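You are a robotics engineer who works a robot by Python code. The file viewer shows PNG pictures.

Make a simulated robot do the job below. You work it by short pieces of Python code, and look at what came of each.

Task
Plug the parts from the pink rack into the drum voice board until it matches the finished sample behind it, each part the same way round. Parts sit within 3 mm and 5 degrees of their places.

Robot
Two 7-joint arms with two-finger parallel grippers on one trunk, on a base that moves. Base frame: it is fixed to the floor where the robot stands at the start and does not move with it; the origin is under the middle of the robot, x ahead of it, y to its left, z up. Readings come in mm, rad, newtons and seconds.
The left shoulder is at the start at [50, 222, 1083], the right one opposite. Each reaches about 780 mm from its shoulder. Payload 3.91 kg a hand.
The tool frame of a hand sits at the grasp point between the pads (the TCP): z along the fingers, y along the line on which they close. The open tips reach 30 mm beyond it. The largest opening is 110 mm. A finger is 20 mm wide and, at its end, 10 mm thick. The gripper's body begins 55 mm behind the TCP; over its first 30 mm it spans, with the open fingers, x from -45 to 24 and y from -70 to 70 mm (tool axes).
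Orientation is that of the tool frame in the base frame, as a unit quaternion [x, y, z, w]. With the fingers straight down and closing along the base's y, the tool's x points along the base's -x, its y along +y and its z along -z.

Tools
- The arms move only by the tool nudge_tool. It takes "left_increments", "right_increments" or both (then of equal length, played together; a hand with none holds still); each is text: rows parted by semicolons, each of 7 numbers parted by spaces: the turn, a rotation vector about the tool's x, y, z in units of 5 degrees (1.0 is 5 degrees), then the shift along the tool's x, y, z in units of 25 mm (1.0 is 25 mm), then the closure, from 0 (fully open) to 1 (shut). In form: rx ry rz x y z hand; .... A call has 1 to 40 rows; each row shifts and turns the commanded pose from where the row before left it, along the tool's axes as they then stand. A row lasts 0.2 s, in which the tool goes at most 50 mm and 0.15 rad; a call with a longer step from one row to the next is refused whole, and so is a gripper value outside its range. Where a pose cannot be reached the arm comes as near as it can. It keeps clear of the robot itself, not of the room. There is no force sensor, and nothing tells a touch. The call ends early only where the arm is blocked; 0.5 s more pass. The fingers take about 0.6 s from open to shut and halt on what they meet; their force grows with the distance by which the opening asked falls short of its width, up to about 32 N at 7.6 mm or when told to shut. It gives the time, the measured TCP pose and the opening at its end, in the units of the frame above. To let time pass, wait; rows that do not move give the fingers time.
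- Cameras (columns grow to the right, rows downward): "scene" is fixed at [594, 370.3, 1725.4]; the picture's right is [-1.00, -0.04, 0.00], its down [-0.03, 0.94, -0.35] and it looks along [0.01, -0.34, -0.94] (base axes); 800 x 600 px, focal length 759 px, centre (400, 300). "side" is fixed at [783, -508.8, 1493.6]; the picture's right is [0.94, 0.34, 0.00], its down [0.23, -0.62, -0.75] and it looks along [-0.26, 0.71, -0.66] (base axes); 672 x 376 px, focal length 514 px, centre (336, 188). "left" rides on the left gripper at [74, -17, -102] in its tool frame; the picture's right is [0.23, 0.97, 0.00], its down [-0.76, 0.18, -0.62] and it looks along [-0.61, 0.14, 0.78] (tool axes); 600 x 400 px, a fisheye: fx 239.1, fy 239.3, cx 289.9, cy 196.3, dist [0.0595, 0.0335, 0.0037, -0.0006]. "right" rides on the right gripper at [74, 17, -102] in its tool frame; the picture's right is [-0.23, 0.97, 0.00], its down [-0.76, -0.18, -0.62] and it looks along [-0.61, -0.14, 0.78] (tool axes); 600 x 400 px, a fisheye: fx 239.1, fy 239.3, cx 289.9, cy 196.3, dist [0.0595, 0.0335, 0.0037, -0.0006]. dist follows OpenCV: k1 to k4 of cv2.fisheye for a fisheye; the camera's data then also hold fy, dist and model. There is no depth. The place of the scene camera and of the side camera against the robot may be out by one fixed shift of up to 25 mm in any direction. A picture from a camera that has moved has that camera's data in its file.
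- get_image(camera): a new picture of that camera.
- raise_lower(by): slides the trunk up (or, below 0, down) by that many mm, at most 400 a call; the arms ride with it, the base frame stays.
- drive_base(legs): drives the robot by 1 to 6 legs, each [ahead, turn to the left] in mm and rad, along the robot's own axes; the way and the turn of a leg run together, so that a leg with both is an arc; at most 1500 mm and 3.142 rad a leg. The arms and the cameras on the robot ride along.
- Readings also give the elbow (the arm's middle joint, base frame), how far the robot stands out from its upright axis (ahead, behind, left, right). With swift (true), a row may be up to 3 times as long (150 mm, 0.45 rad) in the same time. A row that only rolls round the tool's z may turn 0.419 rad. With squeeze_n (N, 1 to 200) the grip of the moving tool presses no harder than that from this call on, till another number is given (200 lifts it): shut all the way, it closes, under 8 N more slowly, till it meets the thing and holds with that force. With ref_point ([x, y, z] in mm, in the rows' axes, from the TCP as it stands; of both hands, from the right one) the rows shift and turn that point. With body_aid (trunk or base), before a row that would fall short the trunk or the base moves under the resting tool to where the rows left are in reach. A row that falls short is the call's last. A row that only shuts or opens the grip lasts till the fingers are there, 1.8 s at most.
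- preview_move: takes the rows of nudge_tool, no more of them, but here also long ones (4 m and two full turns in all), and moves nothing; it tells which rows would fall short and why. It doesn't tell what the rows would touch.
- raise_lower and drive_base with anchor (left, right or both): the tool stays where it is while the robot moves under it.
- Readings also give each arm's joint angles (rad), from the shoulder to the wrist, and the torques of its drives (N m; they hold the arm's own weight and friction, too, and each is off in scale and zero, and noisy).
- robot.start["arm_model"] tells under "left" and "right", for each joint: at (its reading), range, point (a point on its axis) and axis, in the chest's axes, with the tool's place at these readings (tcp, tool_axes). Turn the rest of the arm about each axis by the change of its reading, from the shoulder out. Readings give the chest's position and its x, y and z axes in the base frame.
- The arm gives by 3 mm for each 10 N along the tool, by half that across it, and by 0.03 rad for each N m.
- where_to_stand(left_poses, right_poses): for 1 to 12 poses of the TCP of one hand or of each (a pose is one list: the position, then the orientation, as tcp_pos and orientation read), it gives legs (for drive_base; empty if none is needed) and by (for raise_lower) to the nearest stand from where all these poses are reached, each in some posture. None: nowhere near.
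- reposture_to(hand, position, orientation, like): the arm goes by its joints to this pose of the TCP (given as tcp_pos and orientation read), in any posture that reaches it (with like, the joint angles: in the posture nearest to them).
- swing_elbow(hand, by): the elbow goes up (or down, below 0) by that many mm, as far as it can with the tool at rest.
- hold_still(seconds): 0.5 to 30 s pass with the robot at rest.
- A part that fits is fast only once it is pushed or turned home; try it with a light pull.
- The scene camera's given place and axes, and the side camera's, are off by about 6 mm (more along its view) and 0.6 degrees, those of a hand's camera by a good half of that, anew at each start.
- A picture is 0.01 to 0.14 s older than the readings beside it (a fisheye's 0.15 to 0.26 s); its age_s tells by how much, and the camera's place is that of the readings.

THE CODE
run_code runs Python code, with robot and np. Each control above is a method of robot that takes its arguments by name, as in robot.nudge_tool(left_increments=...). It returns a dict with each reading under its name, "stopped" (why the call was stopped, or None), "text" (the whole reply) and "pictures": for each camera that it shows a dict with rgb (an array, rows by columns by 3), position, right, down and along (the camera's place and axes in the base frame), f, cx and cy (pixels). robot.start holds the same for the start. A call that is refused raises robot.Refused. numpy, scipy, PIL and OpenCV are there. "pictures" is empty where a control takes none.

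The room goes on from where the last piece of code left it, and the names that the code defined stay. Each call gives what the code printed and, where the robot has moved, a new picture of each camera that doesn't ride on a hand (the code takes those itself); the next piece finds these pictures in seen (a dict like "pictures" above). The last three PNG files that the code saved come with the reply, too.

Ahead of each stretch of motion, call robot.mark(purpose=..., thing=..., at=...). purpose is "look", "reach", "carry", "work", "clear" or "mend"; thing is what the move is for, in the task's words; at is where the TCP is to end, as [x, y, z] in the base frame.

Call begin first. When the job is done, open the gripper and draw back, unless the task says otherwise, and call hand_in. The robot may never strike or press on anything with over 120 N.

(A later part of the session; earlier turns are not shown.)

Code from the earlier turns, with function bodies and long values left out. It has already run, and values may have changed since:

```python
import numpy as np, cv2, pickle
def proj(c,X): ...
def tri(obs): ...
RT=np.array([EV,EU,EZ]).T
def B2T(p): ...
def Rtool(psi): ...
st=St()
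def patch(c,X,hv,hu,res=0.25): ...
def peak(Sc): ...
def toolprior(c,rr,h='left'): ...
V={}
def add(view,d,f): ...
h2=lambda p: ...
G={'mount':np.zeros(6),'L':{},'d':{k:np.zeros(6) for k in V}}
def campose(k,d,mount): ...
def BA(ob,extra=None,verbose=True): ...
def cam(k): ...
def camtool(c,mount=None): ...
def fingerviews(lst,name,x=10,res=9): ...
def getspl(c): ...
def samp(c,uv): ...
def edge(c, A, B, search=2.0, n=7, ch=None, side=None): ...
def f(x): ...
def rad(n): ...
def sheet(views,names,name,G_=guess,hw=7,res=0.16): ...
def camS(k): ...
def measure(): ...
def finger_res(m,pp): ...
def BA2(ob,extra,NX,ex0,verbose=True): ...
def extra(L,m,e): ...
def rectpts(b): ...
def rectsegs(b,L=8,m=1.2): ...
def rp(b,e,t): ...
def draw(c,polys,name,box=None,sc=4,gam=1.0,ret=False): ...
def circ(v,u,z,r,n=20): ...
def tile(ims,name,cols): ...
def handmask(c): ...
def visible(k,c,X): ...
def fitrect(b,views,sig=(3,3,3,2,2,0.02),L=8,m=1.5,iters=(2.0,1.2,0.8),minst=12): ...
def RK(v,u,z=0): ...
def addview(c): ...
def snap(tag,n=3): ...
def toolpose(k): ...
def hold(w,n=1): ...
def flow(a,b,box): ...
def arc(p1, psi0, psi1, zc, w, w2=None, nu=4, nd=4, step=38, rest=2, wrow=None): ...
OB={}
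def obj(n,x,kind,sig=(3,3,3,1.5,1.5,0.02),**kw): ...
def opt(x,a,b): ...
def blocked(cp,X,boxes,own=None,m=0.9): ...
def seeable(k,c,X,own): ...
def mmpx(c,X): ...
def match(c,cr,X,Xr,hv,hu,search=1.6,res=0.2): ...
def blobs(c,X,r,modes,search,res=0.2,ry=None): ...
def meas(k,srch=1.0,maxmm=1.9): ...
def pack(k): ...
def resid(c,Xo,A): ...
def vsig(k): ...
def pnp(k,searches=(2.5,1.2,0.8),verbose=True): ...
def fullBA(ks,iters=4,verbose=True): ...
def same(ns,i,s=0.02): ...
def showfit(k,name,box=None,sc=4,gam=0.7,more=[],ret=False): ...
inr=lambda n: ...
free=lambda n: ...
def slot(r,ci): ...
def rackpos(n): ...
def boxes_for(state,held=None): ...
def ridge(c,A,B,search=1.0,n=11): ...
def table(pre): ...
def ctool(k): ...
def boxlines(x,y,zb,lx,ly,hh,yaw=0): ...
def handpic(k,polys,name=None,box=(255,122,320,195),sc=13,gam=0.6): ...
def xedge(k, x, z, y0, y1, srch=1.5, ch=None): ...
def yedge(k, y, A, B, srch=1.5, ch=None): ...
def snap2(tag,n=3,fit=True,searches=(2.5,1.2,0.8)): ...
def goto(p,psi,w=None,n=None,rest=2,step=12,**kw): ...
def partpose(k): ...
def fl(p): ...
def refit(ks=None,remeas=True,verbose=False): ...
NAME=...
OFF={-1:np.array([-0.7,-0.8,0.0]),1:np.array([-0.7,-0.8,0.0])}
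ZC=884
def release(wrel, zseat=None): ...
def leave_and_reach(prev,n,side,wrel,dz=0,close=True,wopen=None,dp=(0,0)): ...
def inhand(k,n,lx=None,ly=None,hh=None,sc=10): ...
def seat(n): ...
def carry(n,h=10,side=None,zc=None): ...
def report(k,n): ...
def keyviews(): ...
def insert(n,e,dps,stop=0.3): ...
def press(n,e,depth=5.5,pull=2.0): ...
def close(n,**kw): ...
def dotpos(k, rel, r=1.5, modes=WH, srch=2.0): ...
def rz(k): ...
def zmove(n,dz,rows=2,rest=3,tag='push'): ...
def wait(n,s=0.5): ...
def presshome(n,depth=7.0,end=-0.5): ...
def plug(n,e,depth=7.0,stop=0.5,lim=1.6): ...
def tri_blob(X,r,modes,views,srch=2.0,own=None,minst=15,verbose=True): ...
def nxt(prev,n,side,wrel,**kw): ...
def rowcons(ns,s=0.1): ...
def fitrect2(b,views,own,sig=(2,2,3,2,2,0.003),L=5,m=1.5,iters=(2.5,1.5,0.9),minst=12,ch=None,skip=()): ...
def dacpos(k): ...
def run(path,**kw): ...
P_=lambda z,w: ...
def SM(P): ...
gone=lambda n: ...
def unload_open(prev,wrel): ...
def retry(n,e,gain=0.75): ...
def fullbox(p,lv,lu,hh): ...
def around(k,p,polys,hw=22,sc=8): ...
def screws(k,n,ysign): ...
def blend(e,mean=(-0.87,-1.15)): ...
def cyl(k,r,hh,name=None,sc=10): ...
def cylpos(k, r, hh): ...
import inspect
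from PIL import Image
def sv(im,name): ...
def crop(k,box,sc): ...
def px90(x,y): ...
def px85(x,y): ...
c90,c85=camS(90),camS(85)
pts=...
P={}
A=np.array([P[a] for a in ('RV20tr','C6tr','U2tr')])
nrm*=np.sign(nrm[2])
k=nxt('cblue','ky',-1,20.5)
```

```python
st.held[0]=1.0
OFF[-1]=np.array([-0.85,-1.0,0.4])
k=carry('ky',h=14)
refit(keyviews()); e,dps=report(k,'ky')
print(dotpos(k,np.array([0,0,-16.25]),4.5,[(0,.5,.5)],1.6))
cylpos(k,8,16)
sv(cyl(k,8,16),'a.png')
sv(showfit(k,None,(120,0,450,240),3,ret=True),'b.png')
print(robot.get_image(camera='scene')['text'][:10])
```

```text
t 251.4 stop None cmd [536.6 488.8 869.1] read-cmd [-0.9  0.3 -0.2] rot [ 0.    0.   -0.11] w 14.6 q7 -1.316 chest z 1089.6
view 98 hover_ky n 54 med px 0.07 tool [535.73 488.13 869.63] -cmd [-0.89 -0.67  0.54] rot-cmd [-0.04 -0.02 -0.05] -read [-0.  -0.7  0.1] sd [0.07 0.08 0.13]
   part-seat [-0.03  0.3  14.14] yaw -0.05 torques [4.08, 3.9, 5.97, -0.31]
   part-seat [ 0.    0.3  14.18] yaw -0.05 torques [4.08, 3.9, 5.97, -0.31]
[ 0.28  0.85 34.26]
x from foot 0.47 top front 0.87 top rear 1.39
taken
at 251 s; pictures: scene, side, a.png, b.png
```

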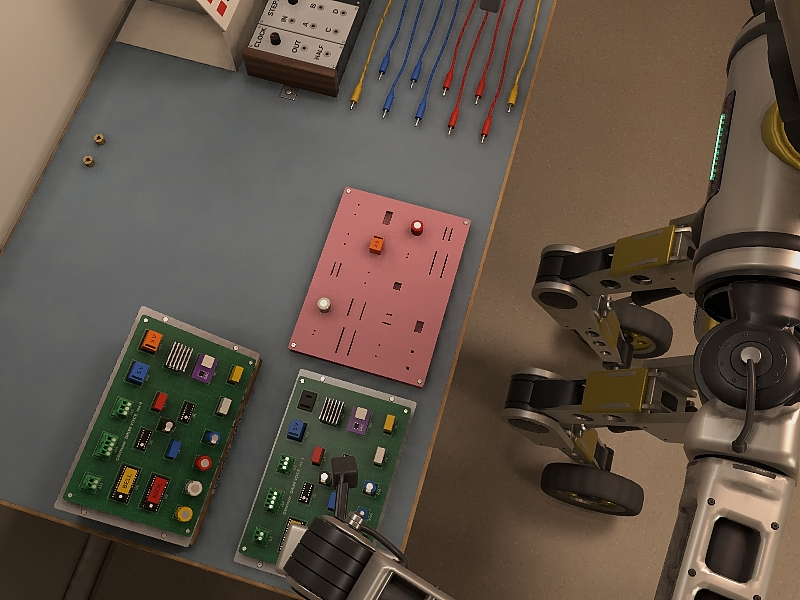

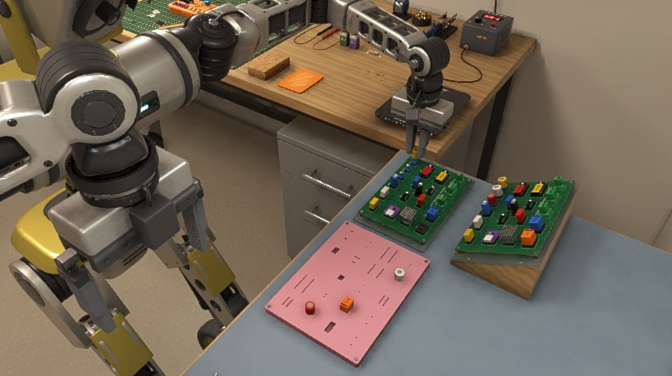

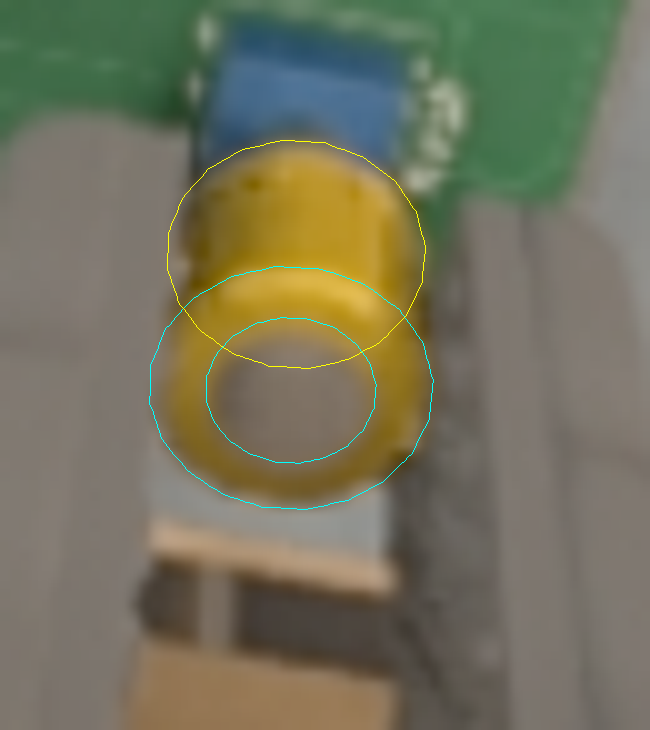

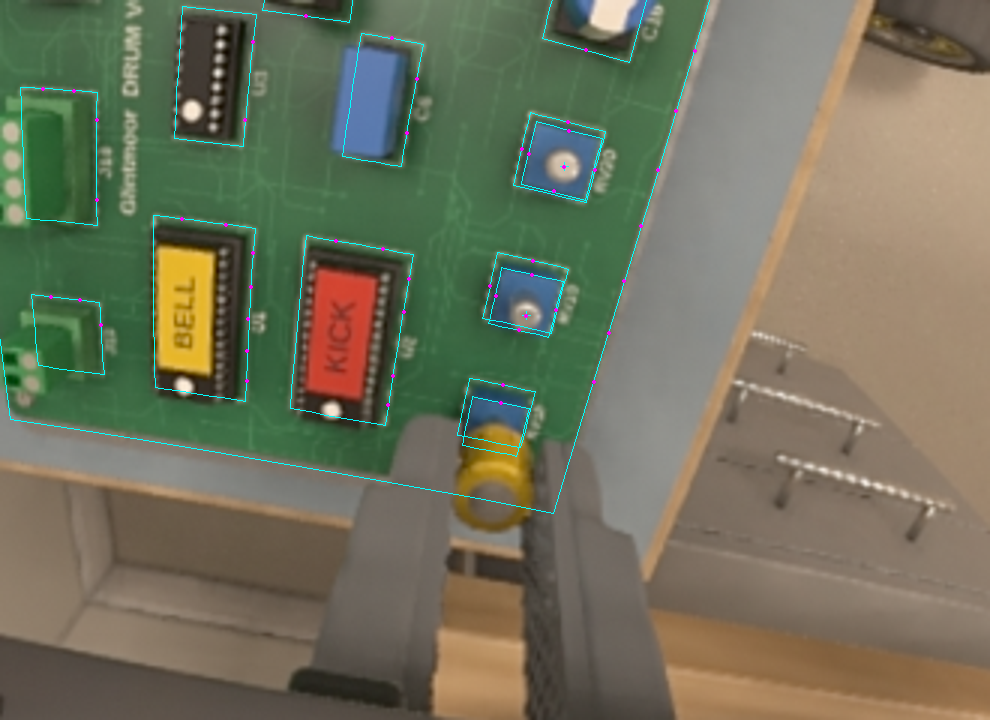

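```python
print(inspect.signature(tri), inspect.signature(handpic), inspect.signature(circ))
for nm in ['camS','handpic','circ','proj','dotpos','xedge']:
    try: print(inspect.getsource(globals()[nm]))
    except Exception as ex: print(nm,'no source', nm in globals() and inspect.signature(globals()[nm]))
# which stored views see the rack knobs obliquely and close?
for n in ('ky','kw','kr'):
    X=OB['d_'+n]['x'][:3]
    for kk in V:
        if isinstance(kk,int) and V[kk].get('state',{}).get(n,'rack')=='rack' and kk in G['d']:
            c=camS(kk); d=X-c['position']; L=np.linalg.norm(d)
            if L<175: print(n,kk,V[kk]['tag'],round(L),d.round(0),np.round(proj(c,X[None]),0))
```

```text
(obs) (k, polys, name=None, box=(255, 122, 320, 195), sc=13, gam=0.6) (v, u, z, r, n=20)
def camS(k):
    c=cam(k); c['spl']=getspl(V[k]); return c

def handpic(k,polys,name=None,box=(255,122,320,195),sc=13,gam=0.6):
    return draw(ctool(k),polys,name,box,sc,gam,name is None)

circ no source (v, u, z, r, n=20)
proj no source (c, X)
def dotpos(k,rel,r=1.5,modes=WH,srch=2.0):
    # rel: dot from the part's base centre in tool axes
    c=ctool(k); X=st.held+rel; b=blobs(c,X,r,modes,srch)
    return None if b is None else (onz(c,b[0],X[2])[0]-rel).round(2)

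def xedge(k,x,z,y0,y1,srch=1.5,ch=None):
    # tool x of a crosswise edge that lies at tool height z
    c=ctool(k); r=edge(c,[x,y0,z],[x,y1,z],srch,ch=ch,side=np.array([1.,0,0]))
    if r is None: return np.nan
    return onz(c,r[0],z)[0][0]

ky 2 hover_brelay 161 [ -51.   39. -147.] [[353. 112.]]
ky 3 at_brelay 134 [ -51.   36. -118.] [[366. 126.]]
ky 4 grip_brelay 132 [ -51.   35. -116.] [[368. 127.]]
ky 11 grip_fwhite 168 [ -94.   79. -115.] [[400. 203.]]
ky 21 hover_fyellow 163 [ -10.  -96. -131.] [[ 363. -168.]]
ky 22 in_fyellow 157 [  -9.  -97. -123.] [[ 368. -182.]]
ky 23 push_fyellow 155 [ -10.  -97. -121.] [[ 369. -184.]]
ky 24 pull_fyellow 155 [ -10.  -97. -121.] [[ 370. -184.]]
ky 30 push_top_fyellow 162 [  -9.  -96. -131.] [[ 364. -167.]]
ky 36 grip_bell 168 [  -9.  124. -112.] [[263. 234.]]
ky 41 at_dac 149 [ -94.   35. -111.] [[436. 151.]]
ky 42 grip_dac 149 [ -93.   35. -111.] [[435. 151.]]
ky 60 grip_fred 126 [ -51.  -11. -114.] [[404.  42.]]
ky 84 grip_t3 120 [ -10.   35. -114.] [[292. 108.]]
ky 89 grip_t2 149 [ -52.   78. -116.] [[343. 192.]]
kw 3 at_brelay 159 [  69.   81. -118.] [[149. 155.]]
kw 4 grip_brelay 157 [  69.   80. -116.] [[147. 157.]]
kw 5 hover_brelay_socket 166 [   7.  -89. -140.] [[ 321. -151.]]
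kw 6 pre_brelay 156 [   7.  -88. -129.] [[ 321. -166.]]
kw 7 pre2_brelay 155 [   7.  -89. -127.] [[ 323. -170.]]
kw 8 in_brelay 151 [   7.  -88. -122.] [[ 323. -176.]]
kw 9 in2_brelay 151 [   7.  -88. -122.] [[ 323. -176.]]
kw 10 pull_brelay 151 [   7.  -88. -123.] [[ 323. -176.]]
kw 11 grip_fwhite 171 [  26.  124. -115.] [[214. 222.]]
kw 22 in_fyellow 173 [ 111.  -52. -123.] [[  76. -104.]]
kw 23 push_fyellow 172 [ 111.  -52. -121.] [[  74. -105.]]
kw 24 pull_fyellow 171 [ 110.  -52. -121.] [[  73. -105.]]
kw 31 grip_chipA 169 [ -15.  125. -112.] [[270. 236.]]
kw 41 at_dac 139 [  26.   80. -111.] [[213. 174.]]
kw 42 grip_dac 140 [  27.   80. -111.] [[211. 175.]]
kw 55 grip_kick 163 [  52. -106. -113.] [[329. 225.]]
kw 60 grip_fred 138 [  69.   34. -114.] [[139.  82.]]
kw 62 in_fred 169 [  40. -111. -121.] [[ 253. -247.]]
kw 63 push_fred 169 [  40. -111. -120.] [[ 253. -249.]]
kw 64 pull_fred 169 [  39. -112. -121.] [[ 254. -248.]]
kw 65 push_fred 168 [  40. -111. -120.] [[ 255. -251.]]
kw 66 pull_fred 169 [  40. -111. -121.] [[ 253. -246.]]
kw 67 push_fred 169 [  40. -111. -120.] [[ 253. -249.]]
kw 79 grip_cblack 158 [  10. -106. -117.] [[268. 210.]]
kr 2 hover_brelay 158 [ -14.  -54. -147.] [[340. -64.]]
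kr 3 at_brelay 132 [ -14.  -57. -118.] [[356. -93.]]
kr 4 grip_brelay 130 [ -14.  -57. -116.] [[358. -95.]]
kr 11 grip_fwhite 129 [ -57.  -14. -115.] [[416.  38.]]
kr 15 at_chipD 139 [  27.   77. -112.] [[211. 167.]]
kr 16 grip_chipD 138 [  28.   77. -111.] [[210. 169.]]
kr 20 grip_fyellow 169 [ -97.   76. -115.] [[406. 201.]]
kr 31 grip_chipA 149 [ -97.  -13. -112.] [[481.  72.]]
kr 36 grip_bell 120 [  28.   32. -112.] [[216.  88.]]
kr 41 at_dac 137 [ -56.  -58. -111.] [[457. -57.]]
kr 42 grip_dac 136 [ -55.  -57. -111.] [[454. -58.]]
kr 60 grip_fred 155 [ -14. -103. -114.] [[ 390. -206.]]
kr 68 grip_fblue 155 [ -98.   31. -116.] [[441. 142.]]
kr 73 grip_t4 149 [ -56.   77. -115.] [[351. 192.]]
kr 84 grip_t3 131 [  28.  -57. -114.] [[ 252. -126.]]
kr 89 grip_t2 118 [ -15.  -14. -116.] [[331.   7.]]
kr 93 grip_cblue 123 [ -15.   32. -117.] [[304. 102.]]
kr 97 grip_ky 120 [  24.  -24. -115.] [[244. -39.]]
at 251 s; pictures: none, as the robot has not moved
```

```python
ims=[]
zr=OB['rack']['x'][2]
for n,kk in (('kr',16),('kw',42),('ky',89),('kw',79)):
    X=OB['d_'+n]['x'][:3]; c=camS(kk); p=proj(c,X[None]-[0,0,5])[0]
    box=(int(p[0])-30,int(p[1])-32,int(p[0])+30,int(p[1])+32)
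    ims.append(np.array(draw(c,[circ(X[0],X[1],zr+16,8),(circ(X[0],X[1],zr,8),(255,255,0)),circ(X[0],X[1],zr+16,4.8)],None,box,8,0.6,True)))
sv(np.hstack(ims),'a.png')
ims=[]
for x in (0.3,0.7):
    st.held[0]=x; ims.append(np.array(cyl(k,8,16,sc=8)))
sv(np.hstack(ims),'b.png')
```

```text
at 251 s; pictures: a.png, b.png
```

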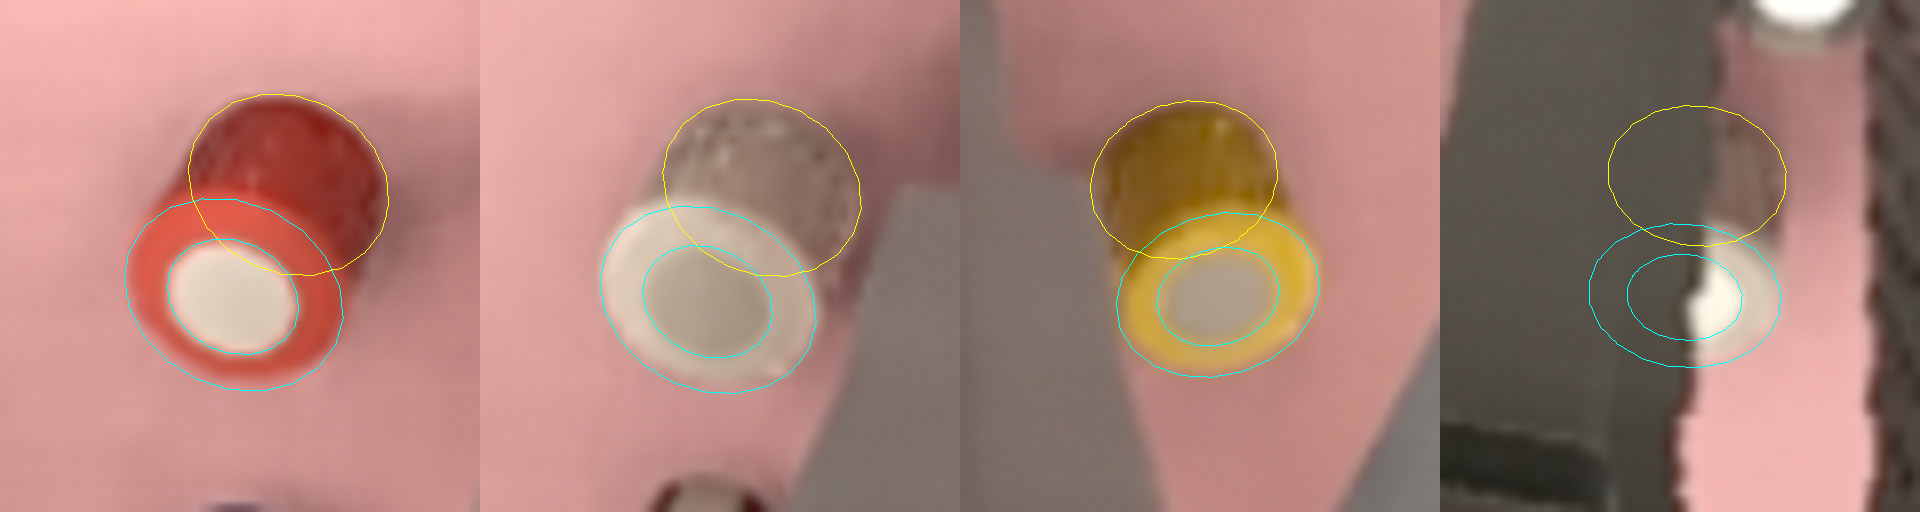

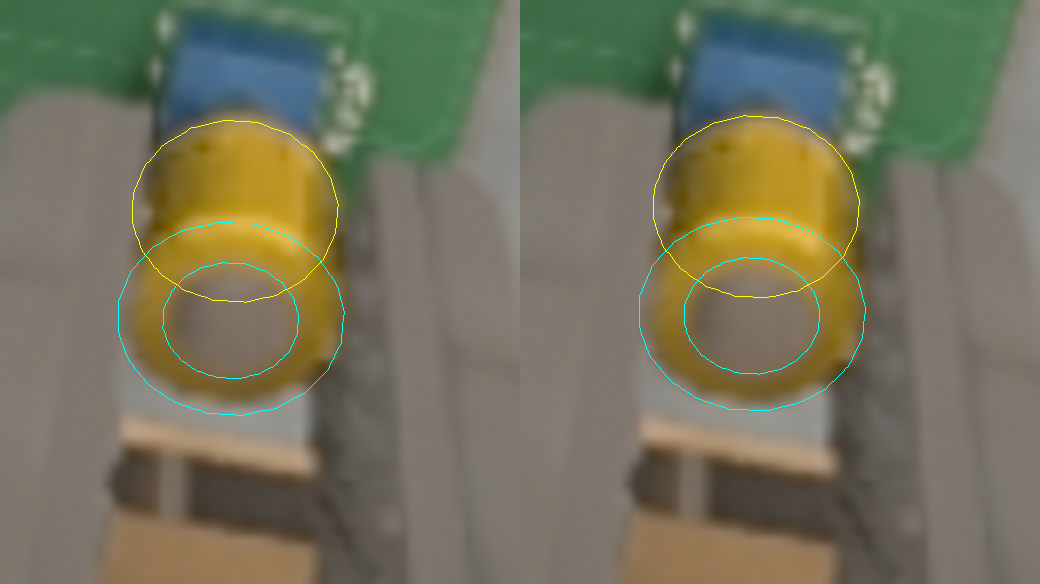

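```python
st.held[:2]=[0.5,0.1]
e,dps=report(k,'ky')
k,e,dps=insert('ky',blend(e,mean=(-0.85,-0.85)),0,stop=3.5)
print(dotpos(k,np.array([0,0,-16.25]),4.5,[(0,.5,.5)],1.6)); cylpos(k,8,16)
sv(cyl(k,8,16),'a.png')
```

```text
part-seat [-0.1   0.8  14.17] yaw -0.05 torques [4.08, 3.9, 5.97, -0.31]
t 252.9 stop None cmd [536.7 488.1 858.6] read-cmd [-1.8 -0.3 -0.8] rot [ 0.    0.   -0.11] w 14.6 q7 -1.311 chest z 1089.6
view 99 in_ky n 54 med px 0.07 tool [536.01 487.22 859.28] -cmd [-0.7  -0.88  0.73] rot-cmd [-0.04  0.02 -0.02] -read [ 0.2 -0.9  0.2] sd [0.06 0.07 0.12]
   part-seat [ 0.14 -0.15  3.84] yaw -0.02 torques [4.26, 3.63, 5.89, -0.01]
[ 0.13  0.73 34.26]
x from foot 0.44 top front 0.88 top rear 1.39
at 253 s; pictures: scene, side, a.png
```

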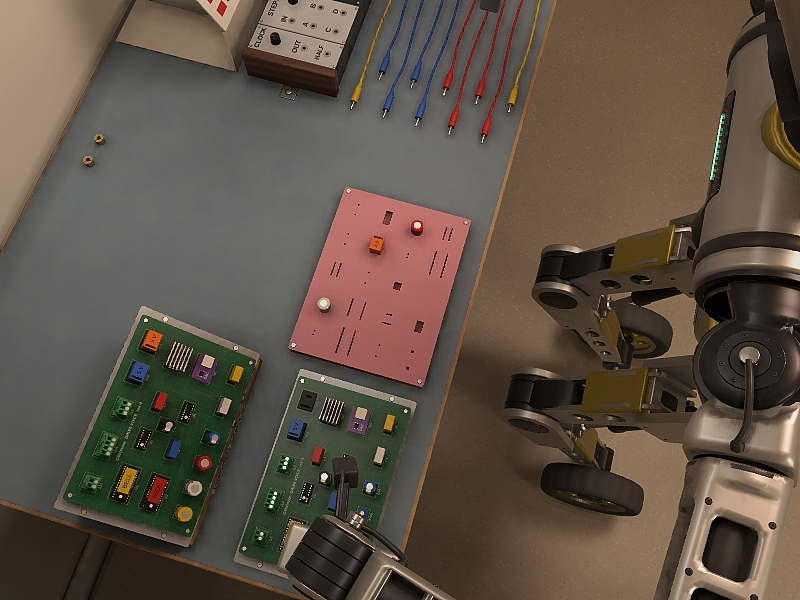

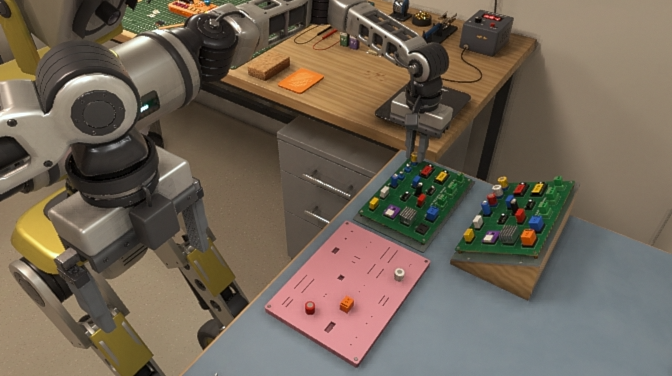

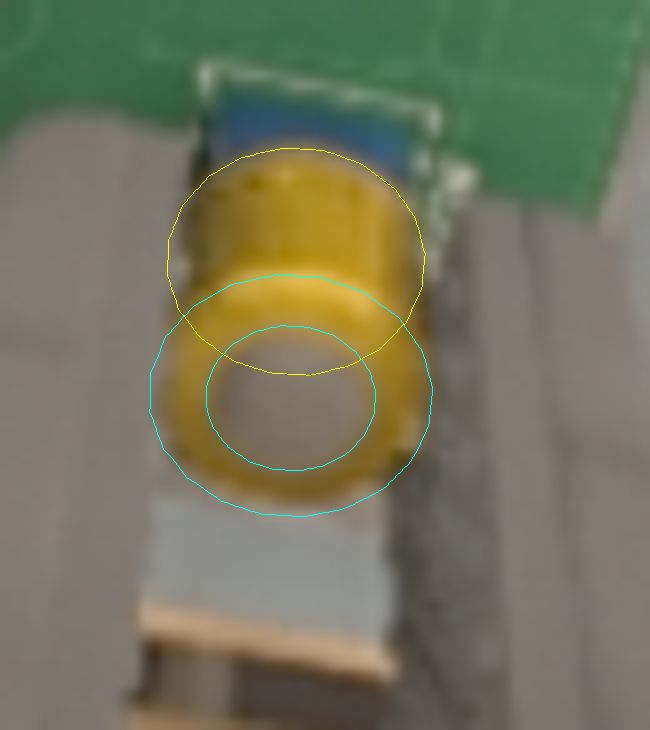

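```python
st.zs=toolpose(k)[0][2]-e[2]
k,e=presshome('ky',10.0)
print(dotpos(k,np.array([0,0,-16.25]),4.5,[(0,.5,.5)],1.6)); cylpos(k,8,16)
sv(cyl(k,8,16),'a.png')
```

```text
t 254.2 stop None cmd [536.7 488.1 845.4] read-cmd [0.  0.1 8.6] rot [ 0.11 -0.23 -0.11] w 14.6 q7 -1.314 chest z 1083.3
view 100 push_ky n 53 med px 0.05 tool [535.77 487.37 854.98] -cmd [-0.94 -0.73  9.54] rot-cmd [ 0.06 -0.28  0.04] -read [-0.7 -1.2  0.6] sd [0.05 0.07 0.12]
   part-seat [ 0.09  0.06 -0.46] yaw 0.04 torques [-0.02, 1.93, 0.92, -0.17]
[ 0.18  0.73 34.26]
x from foot 0.36 top front 0.87 top rear 1.40
at 254 s; pictures: scene, side, a.png
```

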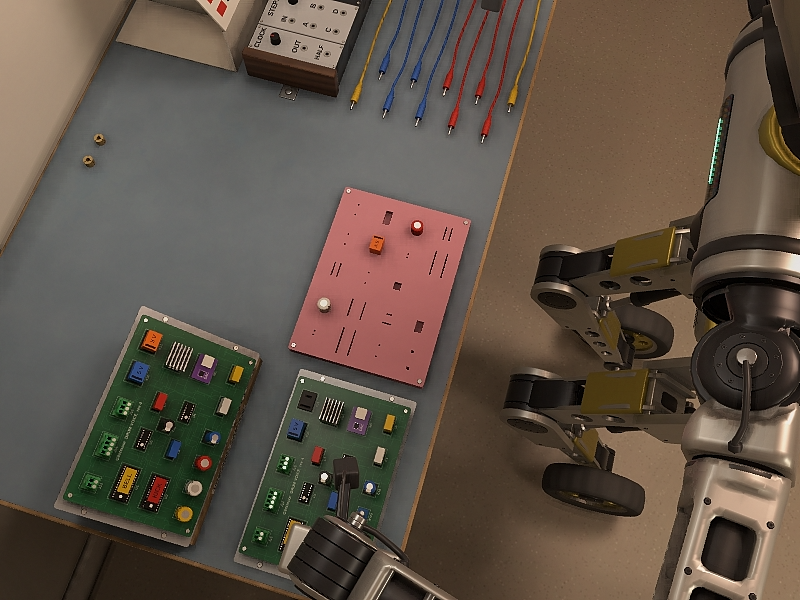

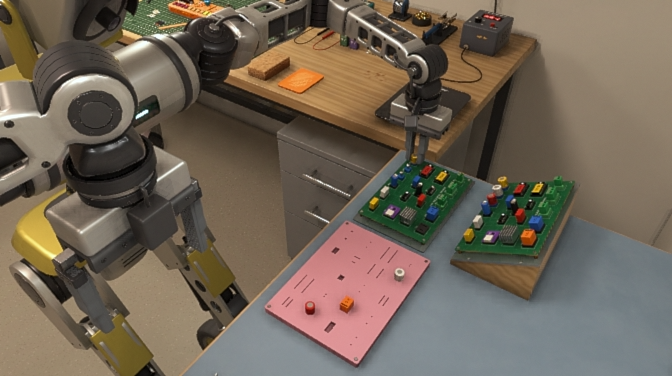

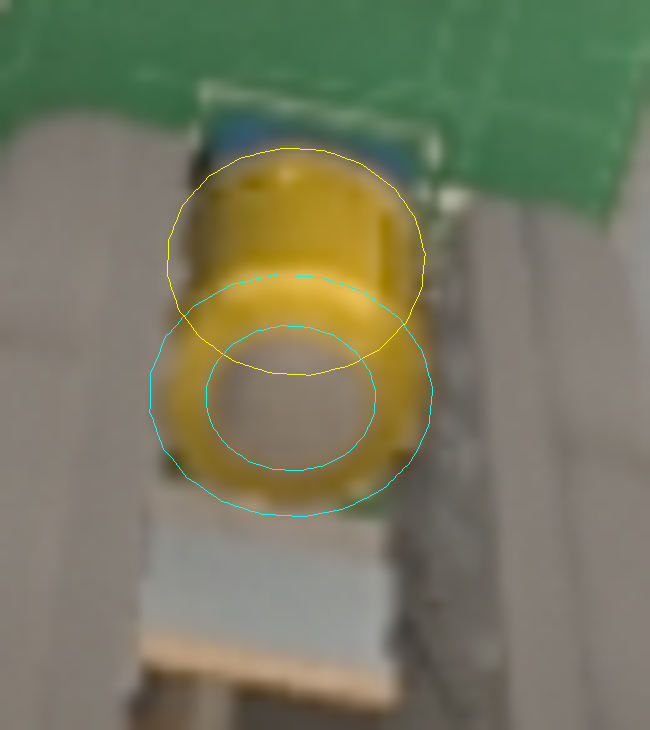

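```python
robot.mark(purpose='work',thing=NAME['ky']+': light pull to try it',at=fl(B2T(st.p)+[0,0,10.8]))
k,e=zmove('ky',1.0,rows=2,rest=3,tag='pull')
```

```text
t 255.3 stop None cmd [536.7 488.1 856. ] read-cmd [ 0.2  0.2 -1.9] rot [ 0.07  0.09 -0.11] w 14.6 q7 -1.312 chest z 1082.0
view 101 pull_ky n 53 med px 0.06 tool [535.94 487.53 855.06] -cmd [-0.77 -0.57 -0.92] rot-cmd [-0.07  0.01  0.  ] -read [-0.6 -0.7  0.4] sd [0.06 0.07 0.12]
   part-seat [ 0.08  0.14 -0.38] yaw 0.0 torques [4.54, 3.73, 6.53, -0.15]
   readings z - seat -0.52
at 255 s; pictures: scene, side
```

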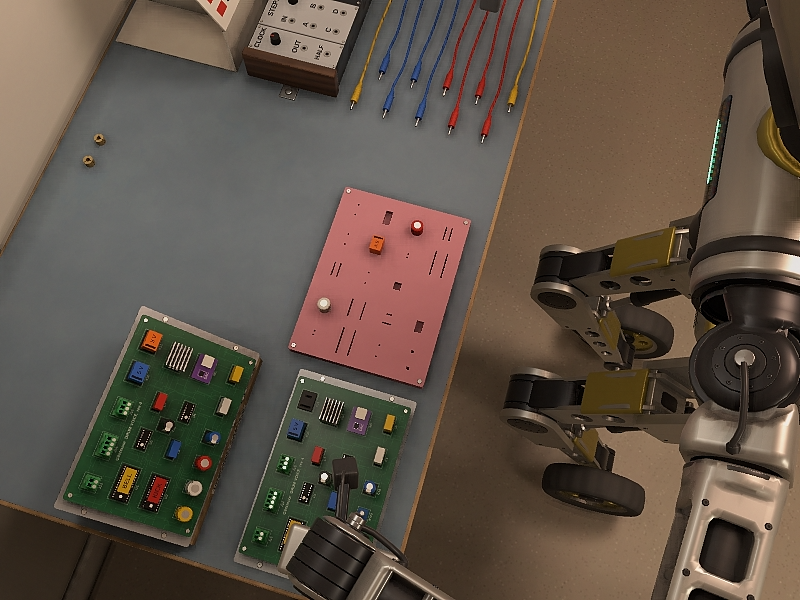

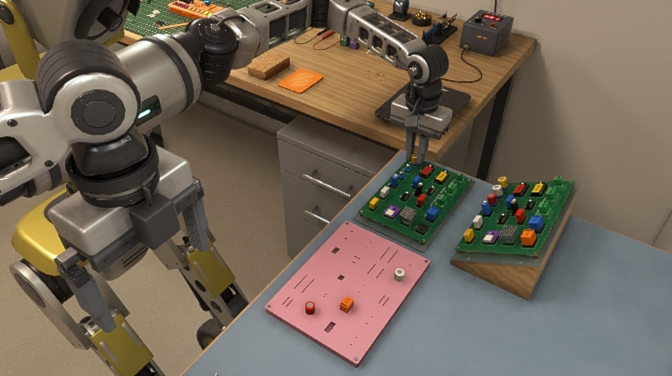

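```python
OFF[-1]=np.array([-0.5,-0.6,0.5])
k=nxt('ky','kw',-1,25)
print(st.held)
print(dotpos(k,np.array([0,0,-16.25]),4.5,[(1,0,0)],1.6), dotpos(k,np.array([0,0,-16.25]),4.5,[(-1,0,0)],1.6))
cylpos(k,8,16)
sv(cyl(k,8,16),'a.png')
```

```text
t 255.9 stop None cmd [536.7 488.1 856. ] read-cmd [0.1 0.8 0.8] rot [0.07 0.09 0.05] w 25.2 q7 -1.312 chest z 1082.1
t 260.7 stop None cmd [659.  200.5 846. ] read-cmd [-0.8  0.  -0. ] rot [0.07 0.09 0.02] w 15.0 q7 -0.674 chest z 1085.0
view 102 grip_kw n 51 med px 0.04 tool [658.71 200.63 846.75] -cmd [-0.31  0.15  0.73] rot-cmd [-0.05  0.02  0.05] -read [ 0.3 -0.   0.2] sd [0.06 0.07 0.13]
slot in tool frame [ 0.72  0.18 34.23]
[ 0.7217  0.     34.2304]
[ 0.64  1.43 34.23] None
x from foot 0.79 top front 1.42 top rear 1.18
at 261 s; pictures: scene, side, a.png
```

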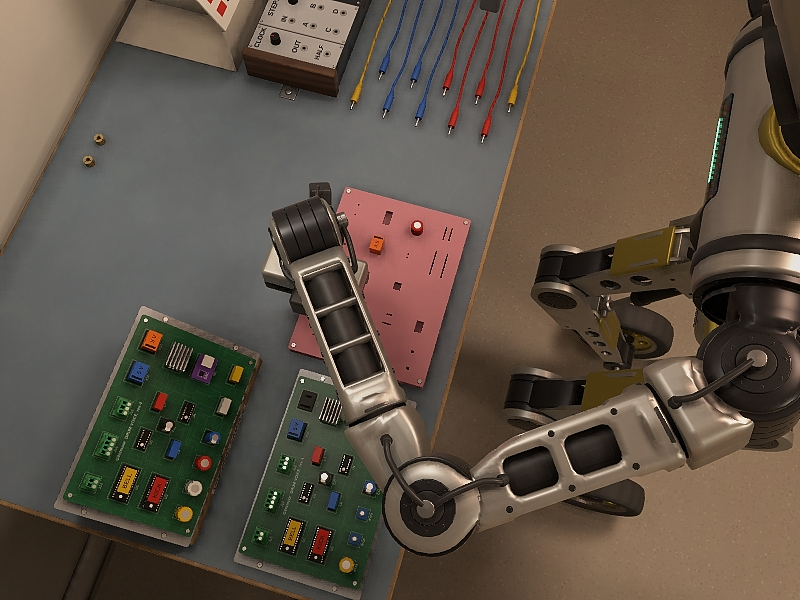

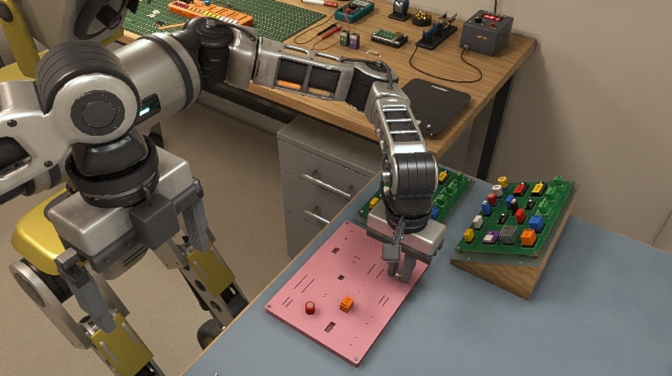

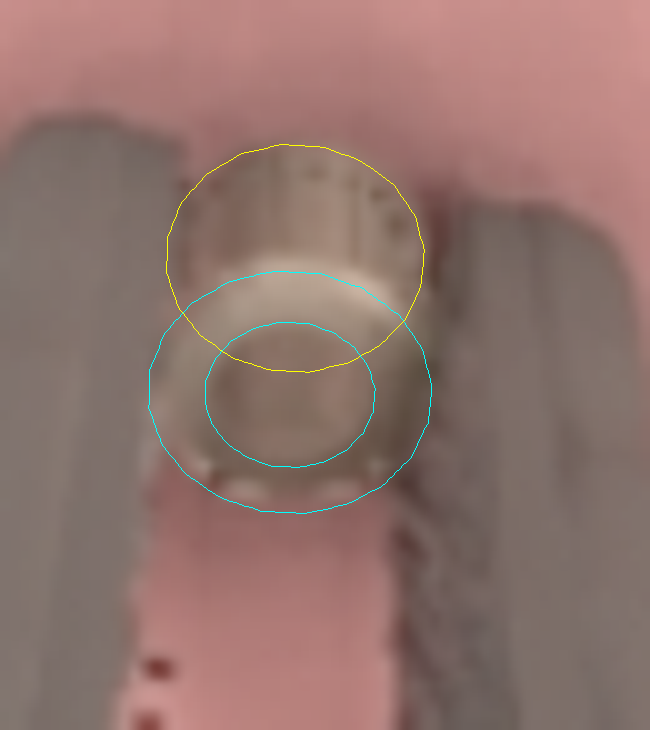

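```python
st.held[:2]=[0.85,0.1]
OFF[-1]=np.array([-0.8,-0.8,0.5])
k=carry('kw',h=13)
refit(keyviews()); e,dps=report(k,'kw')
cylpos(k,8,16)
sv(cyl(k,8,16),'a.png')
sv(showfit(k,None,(120,0,450,240),3,ret=True),'b.png')
```

```text
t 264.8 stop None cmd [536.7 459.5 867.9] read-cmd [-0.5 -0.6  1.6] rot [0.07 0.09 0.05] w 14.9 q7 -1.21 chest z 1085.0
view 103 hover_kw n 55 med px 0.08 tool [535.4  458.49 868.98] -cmd [-1.28 -1.01  1.06] rot-cmd [0.   0.06 0.08] -read [-0.2  0.  -0.1] sd [0.07 0.08 0.12]
   part-seat [-0.51 -0.21 13.56] yaw 0.08 torques [4.14, 3.72, 5.87, 0.04]
   part-seat [-0.5  -0.21 13.58] yaw 0.08 torques [4.14, 3.72, 5.87, 0.04]
x from foot 0.93 top front 1.42 top rear 1.44
at 265 s; pictures: scene, side, a.png, b.png
```

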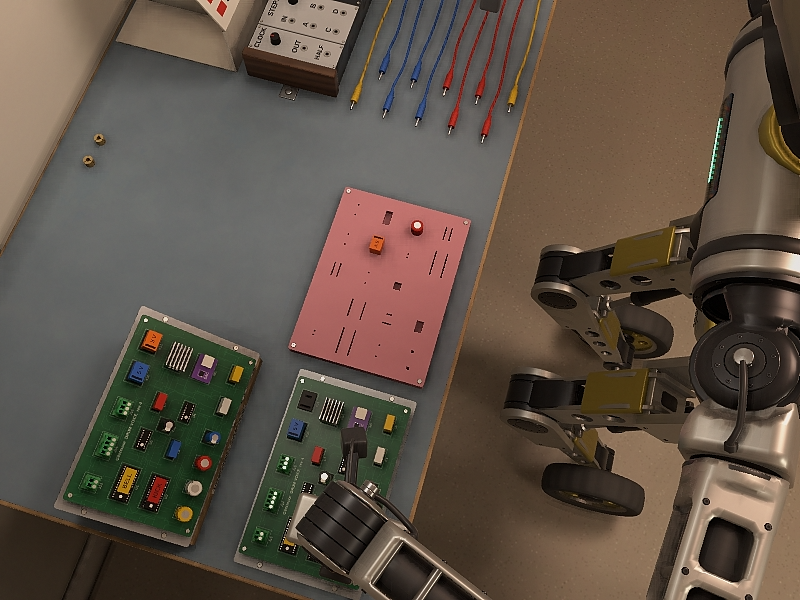

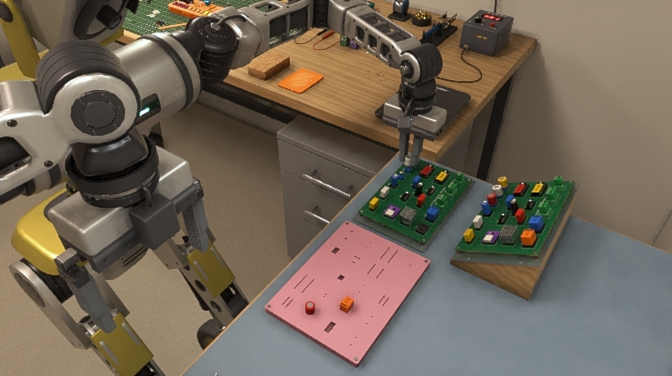

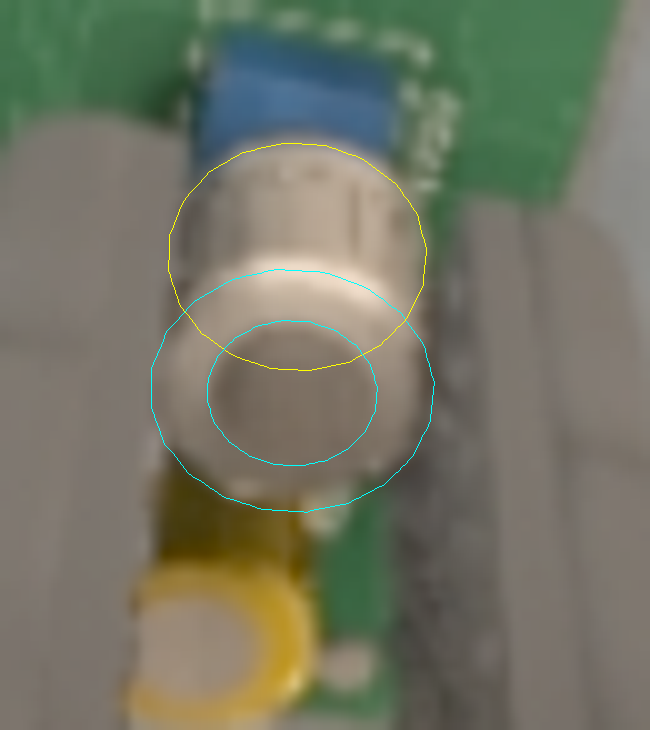

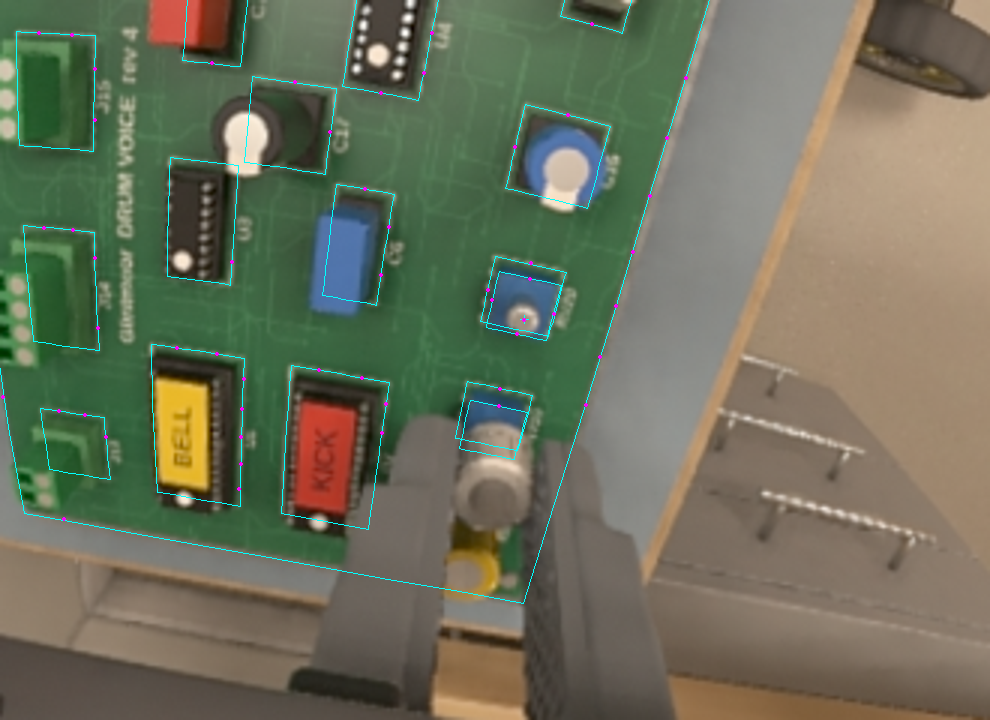

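```python
st.held[:2]=[0.9,0.1]
e,dps=report(k,'kw')
k,e,ok=plug('kw',blend(e,mean=(-0.85,-0.85)),depth=10.0,stop=3.0,lim=4.5)
print(ok,e); cylpos(k,8,16)
sv(cyl(k,8,16),'a.png')
```

```text
part-seat [-0.5  -0.26 13.58] yaw 0.08 torques [4.14, 3.72, 5.87, 0.04]
t 266.3 stop None cmd [537.1 459.7 857.8] read-cmd [-1.  -0.1  0.6] rot [0.07 0.09 0.05] w 14.9 q7 -1.211 chest z 1085.0
view 104 in_kw n 54 med px 0.07 tool [536.05 458.75 859.01] -cmd [-1.01 -0.94  1.21] rot-cmd [0.   0.   0.05] -read [ 0.6 -0.8  0.8] sd [0.06 0.07 0.11]
   part-seat [ 0.16 -0.    3.6 ] yaw 0.06 torques [4.18, 3.7, 5.87, 0.06]
t 267.6 stop None cmd [537.1 459.7 845.4] read-cmd [-1.5 -0.6  9.3] rot [ 0.04 -0.32  0.05] w 14.9 q7 -1.211 chest z 1085.3
view 105 push_kw n 52 med px 0.05 tool [535.75 458.79 855.27] -cmd [-1.31 -0.9   9.86] rot-cmd [ 0.06 -0.35  0.1 ] -read [-0.3  0.1  0.7] sd [0.06 0.07 0.11]
   part-seat [ 0.07  0.07 -0.14] yaw 0.11 torques [-0.49, 1.95, 0.26, -0.19]
True [ 0.0662  0.07   -0.1418]
x from foot 0.95 top front 1.42 top rear 1.24
at 268 s; pictures: scene, side, a.png
```

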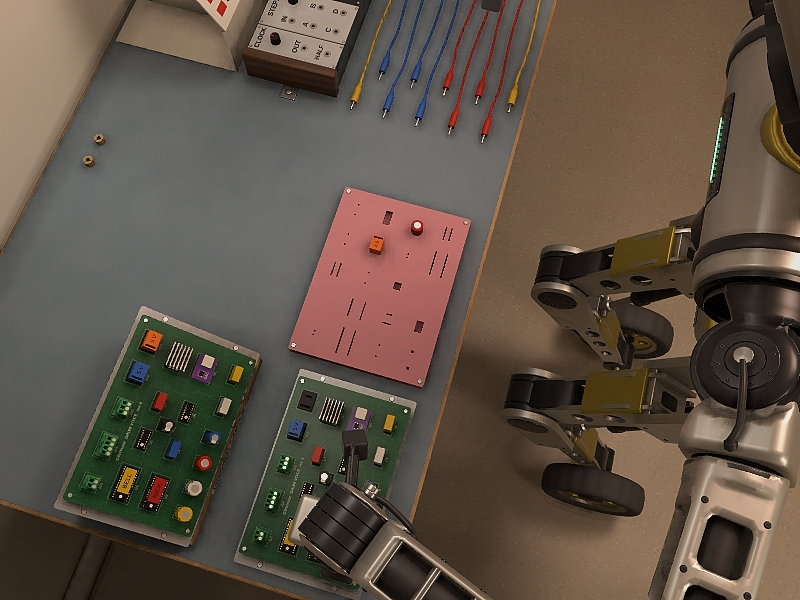

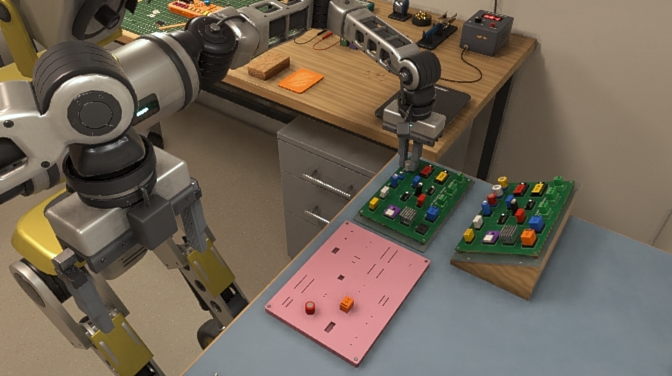

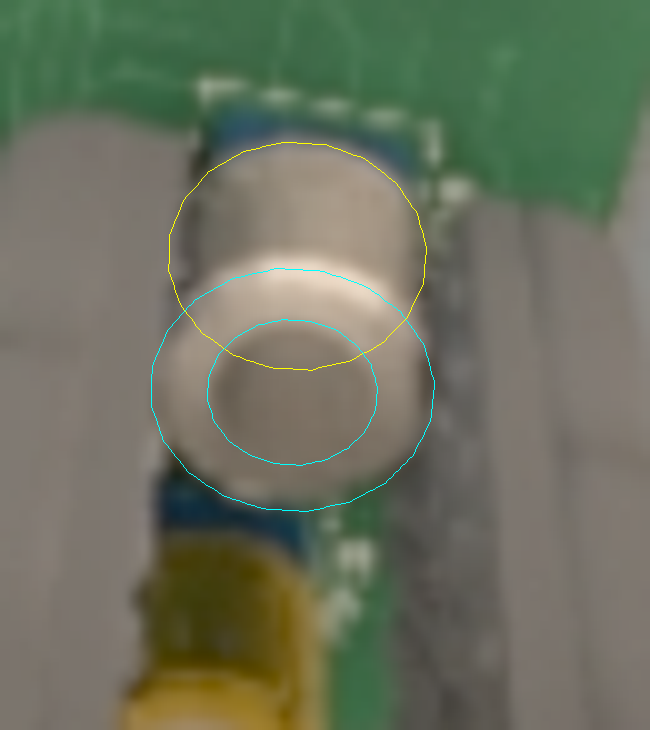

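```python
robot.mark(purpose='work',thing=NAME['kw']+': light pull to try it',at=fl(B2T(st.p)+[0,0,10.6]))
k,e=zmove('kw',0.6,rows=2,rest=3,tag='pull')
```

```text
t 268.7 stop None cmd [537.1 459.7 855.9] read-cmd [-1.3 -0.4 -1.1] rot [0.   0.   0.05] w 14.9 q7 -1.21 chest z 1086.4
view 106 pull_kw n 55 med px 0.05 tool [535.94 458.88 855.48] -cmd [-1.12 -0.8  -0.39] rot-cmd [ 0.02 -0.05  0.11] -read [-0.1 -0.4  0.4] sd [0.06 0.07 0.11]
   part-seat [0.08 0.14 0.07] yaw 0.11 torques [4.77, 4.08, 6.41, 0.01]
   readings z - seat 0.12
at 269 s; pictures: scene, side
```

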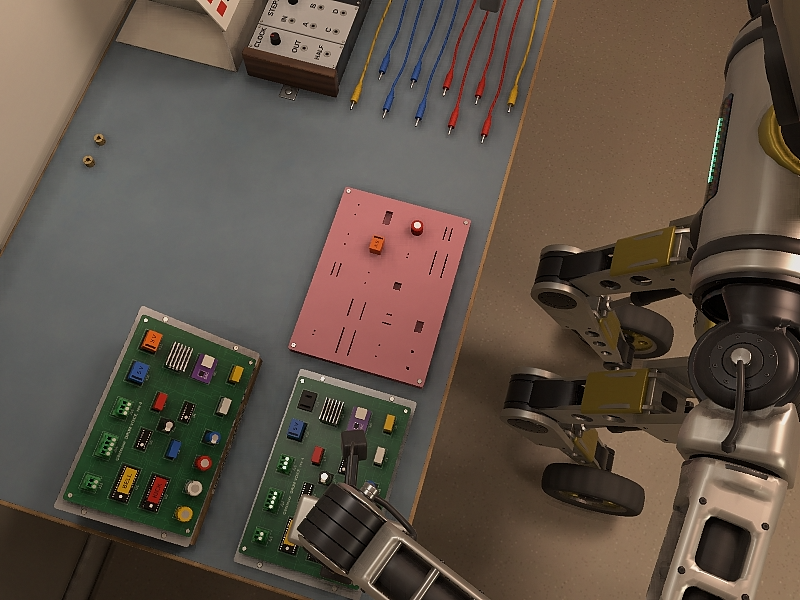

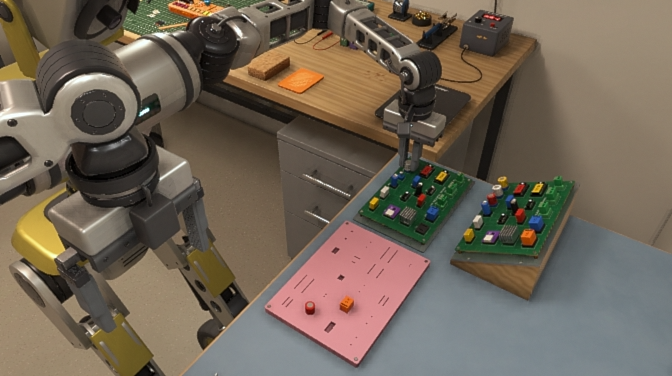

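```python
OFF[-1]=np.array([-0.4,-0.3,0.5])
k=nxt('kw','kr',-1,25)
print(st.held)
print(dotpos(k,np.array([0,0,-16.25]),4.5,[(0,.5,.5)],1.6))
cylpos(k,8,16)
sv(cyl(k,8,16),'a.png')
```

```text
t 269.3 stop None cmd [537.1 459.7 855.9] read-cmd [-0.6 -1.7  1.3] rot [ 0.02 -0.16  0.12] w 25.1 q7 -1.211 chest z 1086.5
t 274.8 stop None cmd [576.2  62.6 846. ] read-cmd [-0.1 -1.8  0.6] rot [0.   0.   0.03] w 14.9 q7 -0.185 chest z 1081.2
view 107 grip_kr n 41 med px 0.06 tool [575.79  62.16 846.47] -cmd [-0.4  -0.41  0.46] rot-cmd [-0.03 -0.05  0.04] -read [-0.2  0.2 -0.3] sd [0.09 0.06 0.09]
slot in tool frame [-0.13  0.03 33.96]
[-0.1261  0.     33.9588]
[-0.3  -0.14 33.96]
x from foot -0.71 top front 0.20 top rear 0.47
at 275 s; pictures: scene, side, a.png
```

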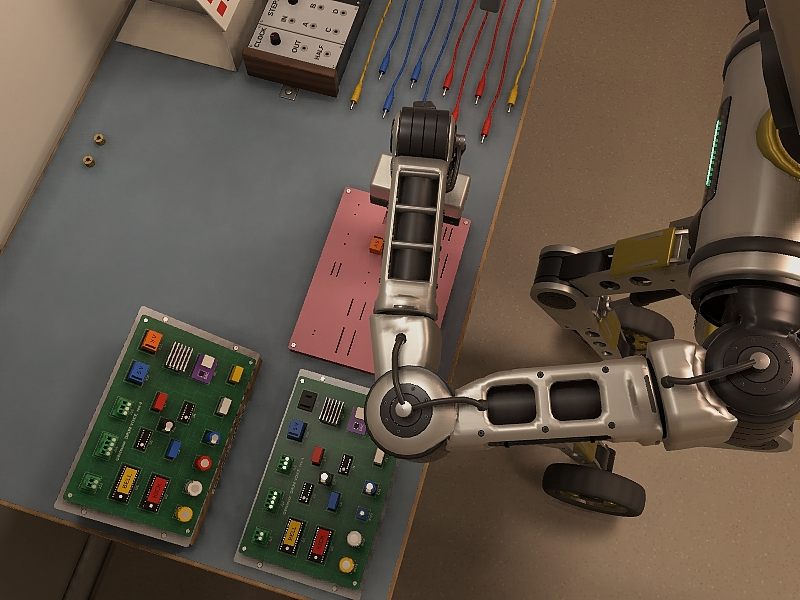

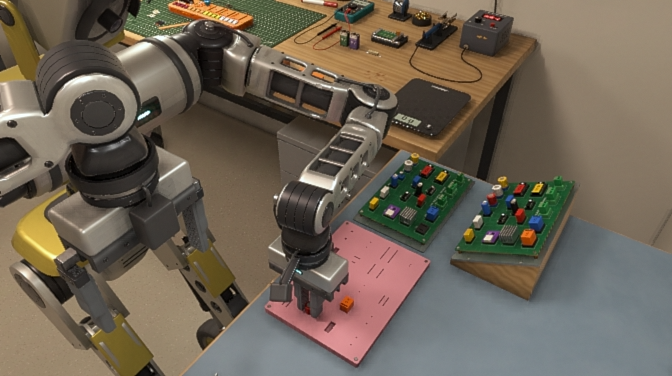

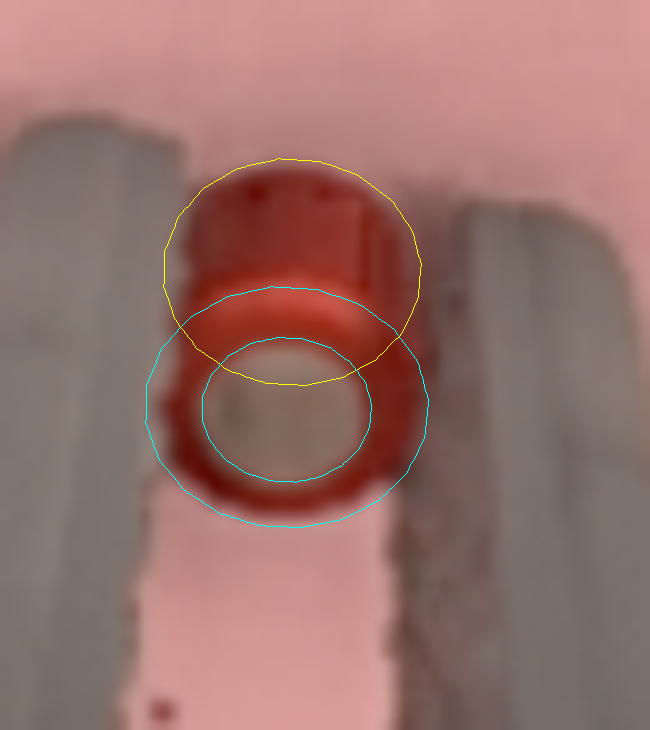

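```python
st.held[:2]=[-0.3,0.0]
OFF[-1]=np.array([-0.95,-0.9,0.6])
n='kr'; psi=-90+np.rad2deg(OB['pcb']['x'][5]); R=RT.T@Rtool(psi); t=seat(n)-R@st.held-OFF[-1]+[0,0,13]
ps=st.psi; pth=arc(t+[0,0,6],st.psi,psi,max(ZC,st.held[2]+851,t[2]+14),0,nd=3,rest=0); st.psi=ps
Q=np.array([B2T(p[0])-[0,0,st.held[2]] for p in pth]); print(Q[-5:].round(1))
near=np.linalg.norm(Q[:,:2]-seat('cblue')[:2],axis=1)<20
assert (Q[near,2]>845).all()
k=carry('kr',h=13)
refit(keyviews()); e,dps=report(k,'kr')
cylpos(k,8,16); print(dotpos(k,np.array([0,0,-16.25]),4.5,[(0,.5,.5)],1.6))
sv(cyl(k,8,16),'a.png')
sv(showfit(k,None,(120,0,450,240),3,ret=True),'b.png')
```

```text
[[541.1 389.4 851. ]
 [538.7 411.7 851. ]
 [537.2 425.  848.4]
 [536.7 429.5 842.2]
 [536.7 429.5 839.6]]
t 279.5 stop None cmd [536.7 429.5 867.5] read-cmd [-1.6 -2.   1.1] rot [0.   0.   0.06] w 14.9 q7 -1.103 chest z 1081.2
view 108 hover_kr n 55 med px 0.07 tool [534.72 428.56 868.93] -cmd [-2.03 -0.94  1.39] rot-cmd [ 0.01 -0.01  0.09] -read [-0.5  0.2  0. ] sd [0.07 0.08 0.12]
   part-seat [-1.07 -0.04 13.79] yaw 0.09 torques [4.5, 2.68, 5.77, 0.09]
   part-seat [-1.07 -0.04 13.8 ] yaw 0.09 torques [4.5, 2.68, 5.77, 0.09]
x from foot -0.48 top front 0.11 top rear 0.72
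[-0.34  0.2  33.96]
at 280 s; pictures: scene, side, a.png, b.png
```

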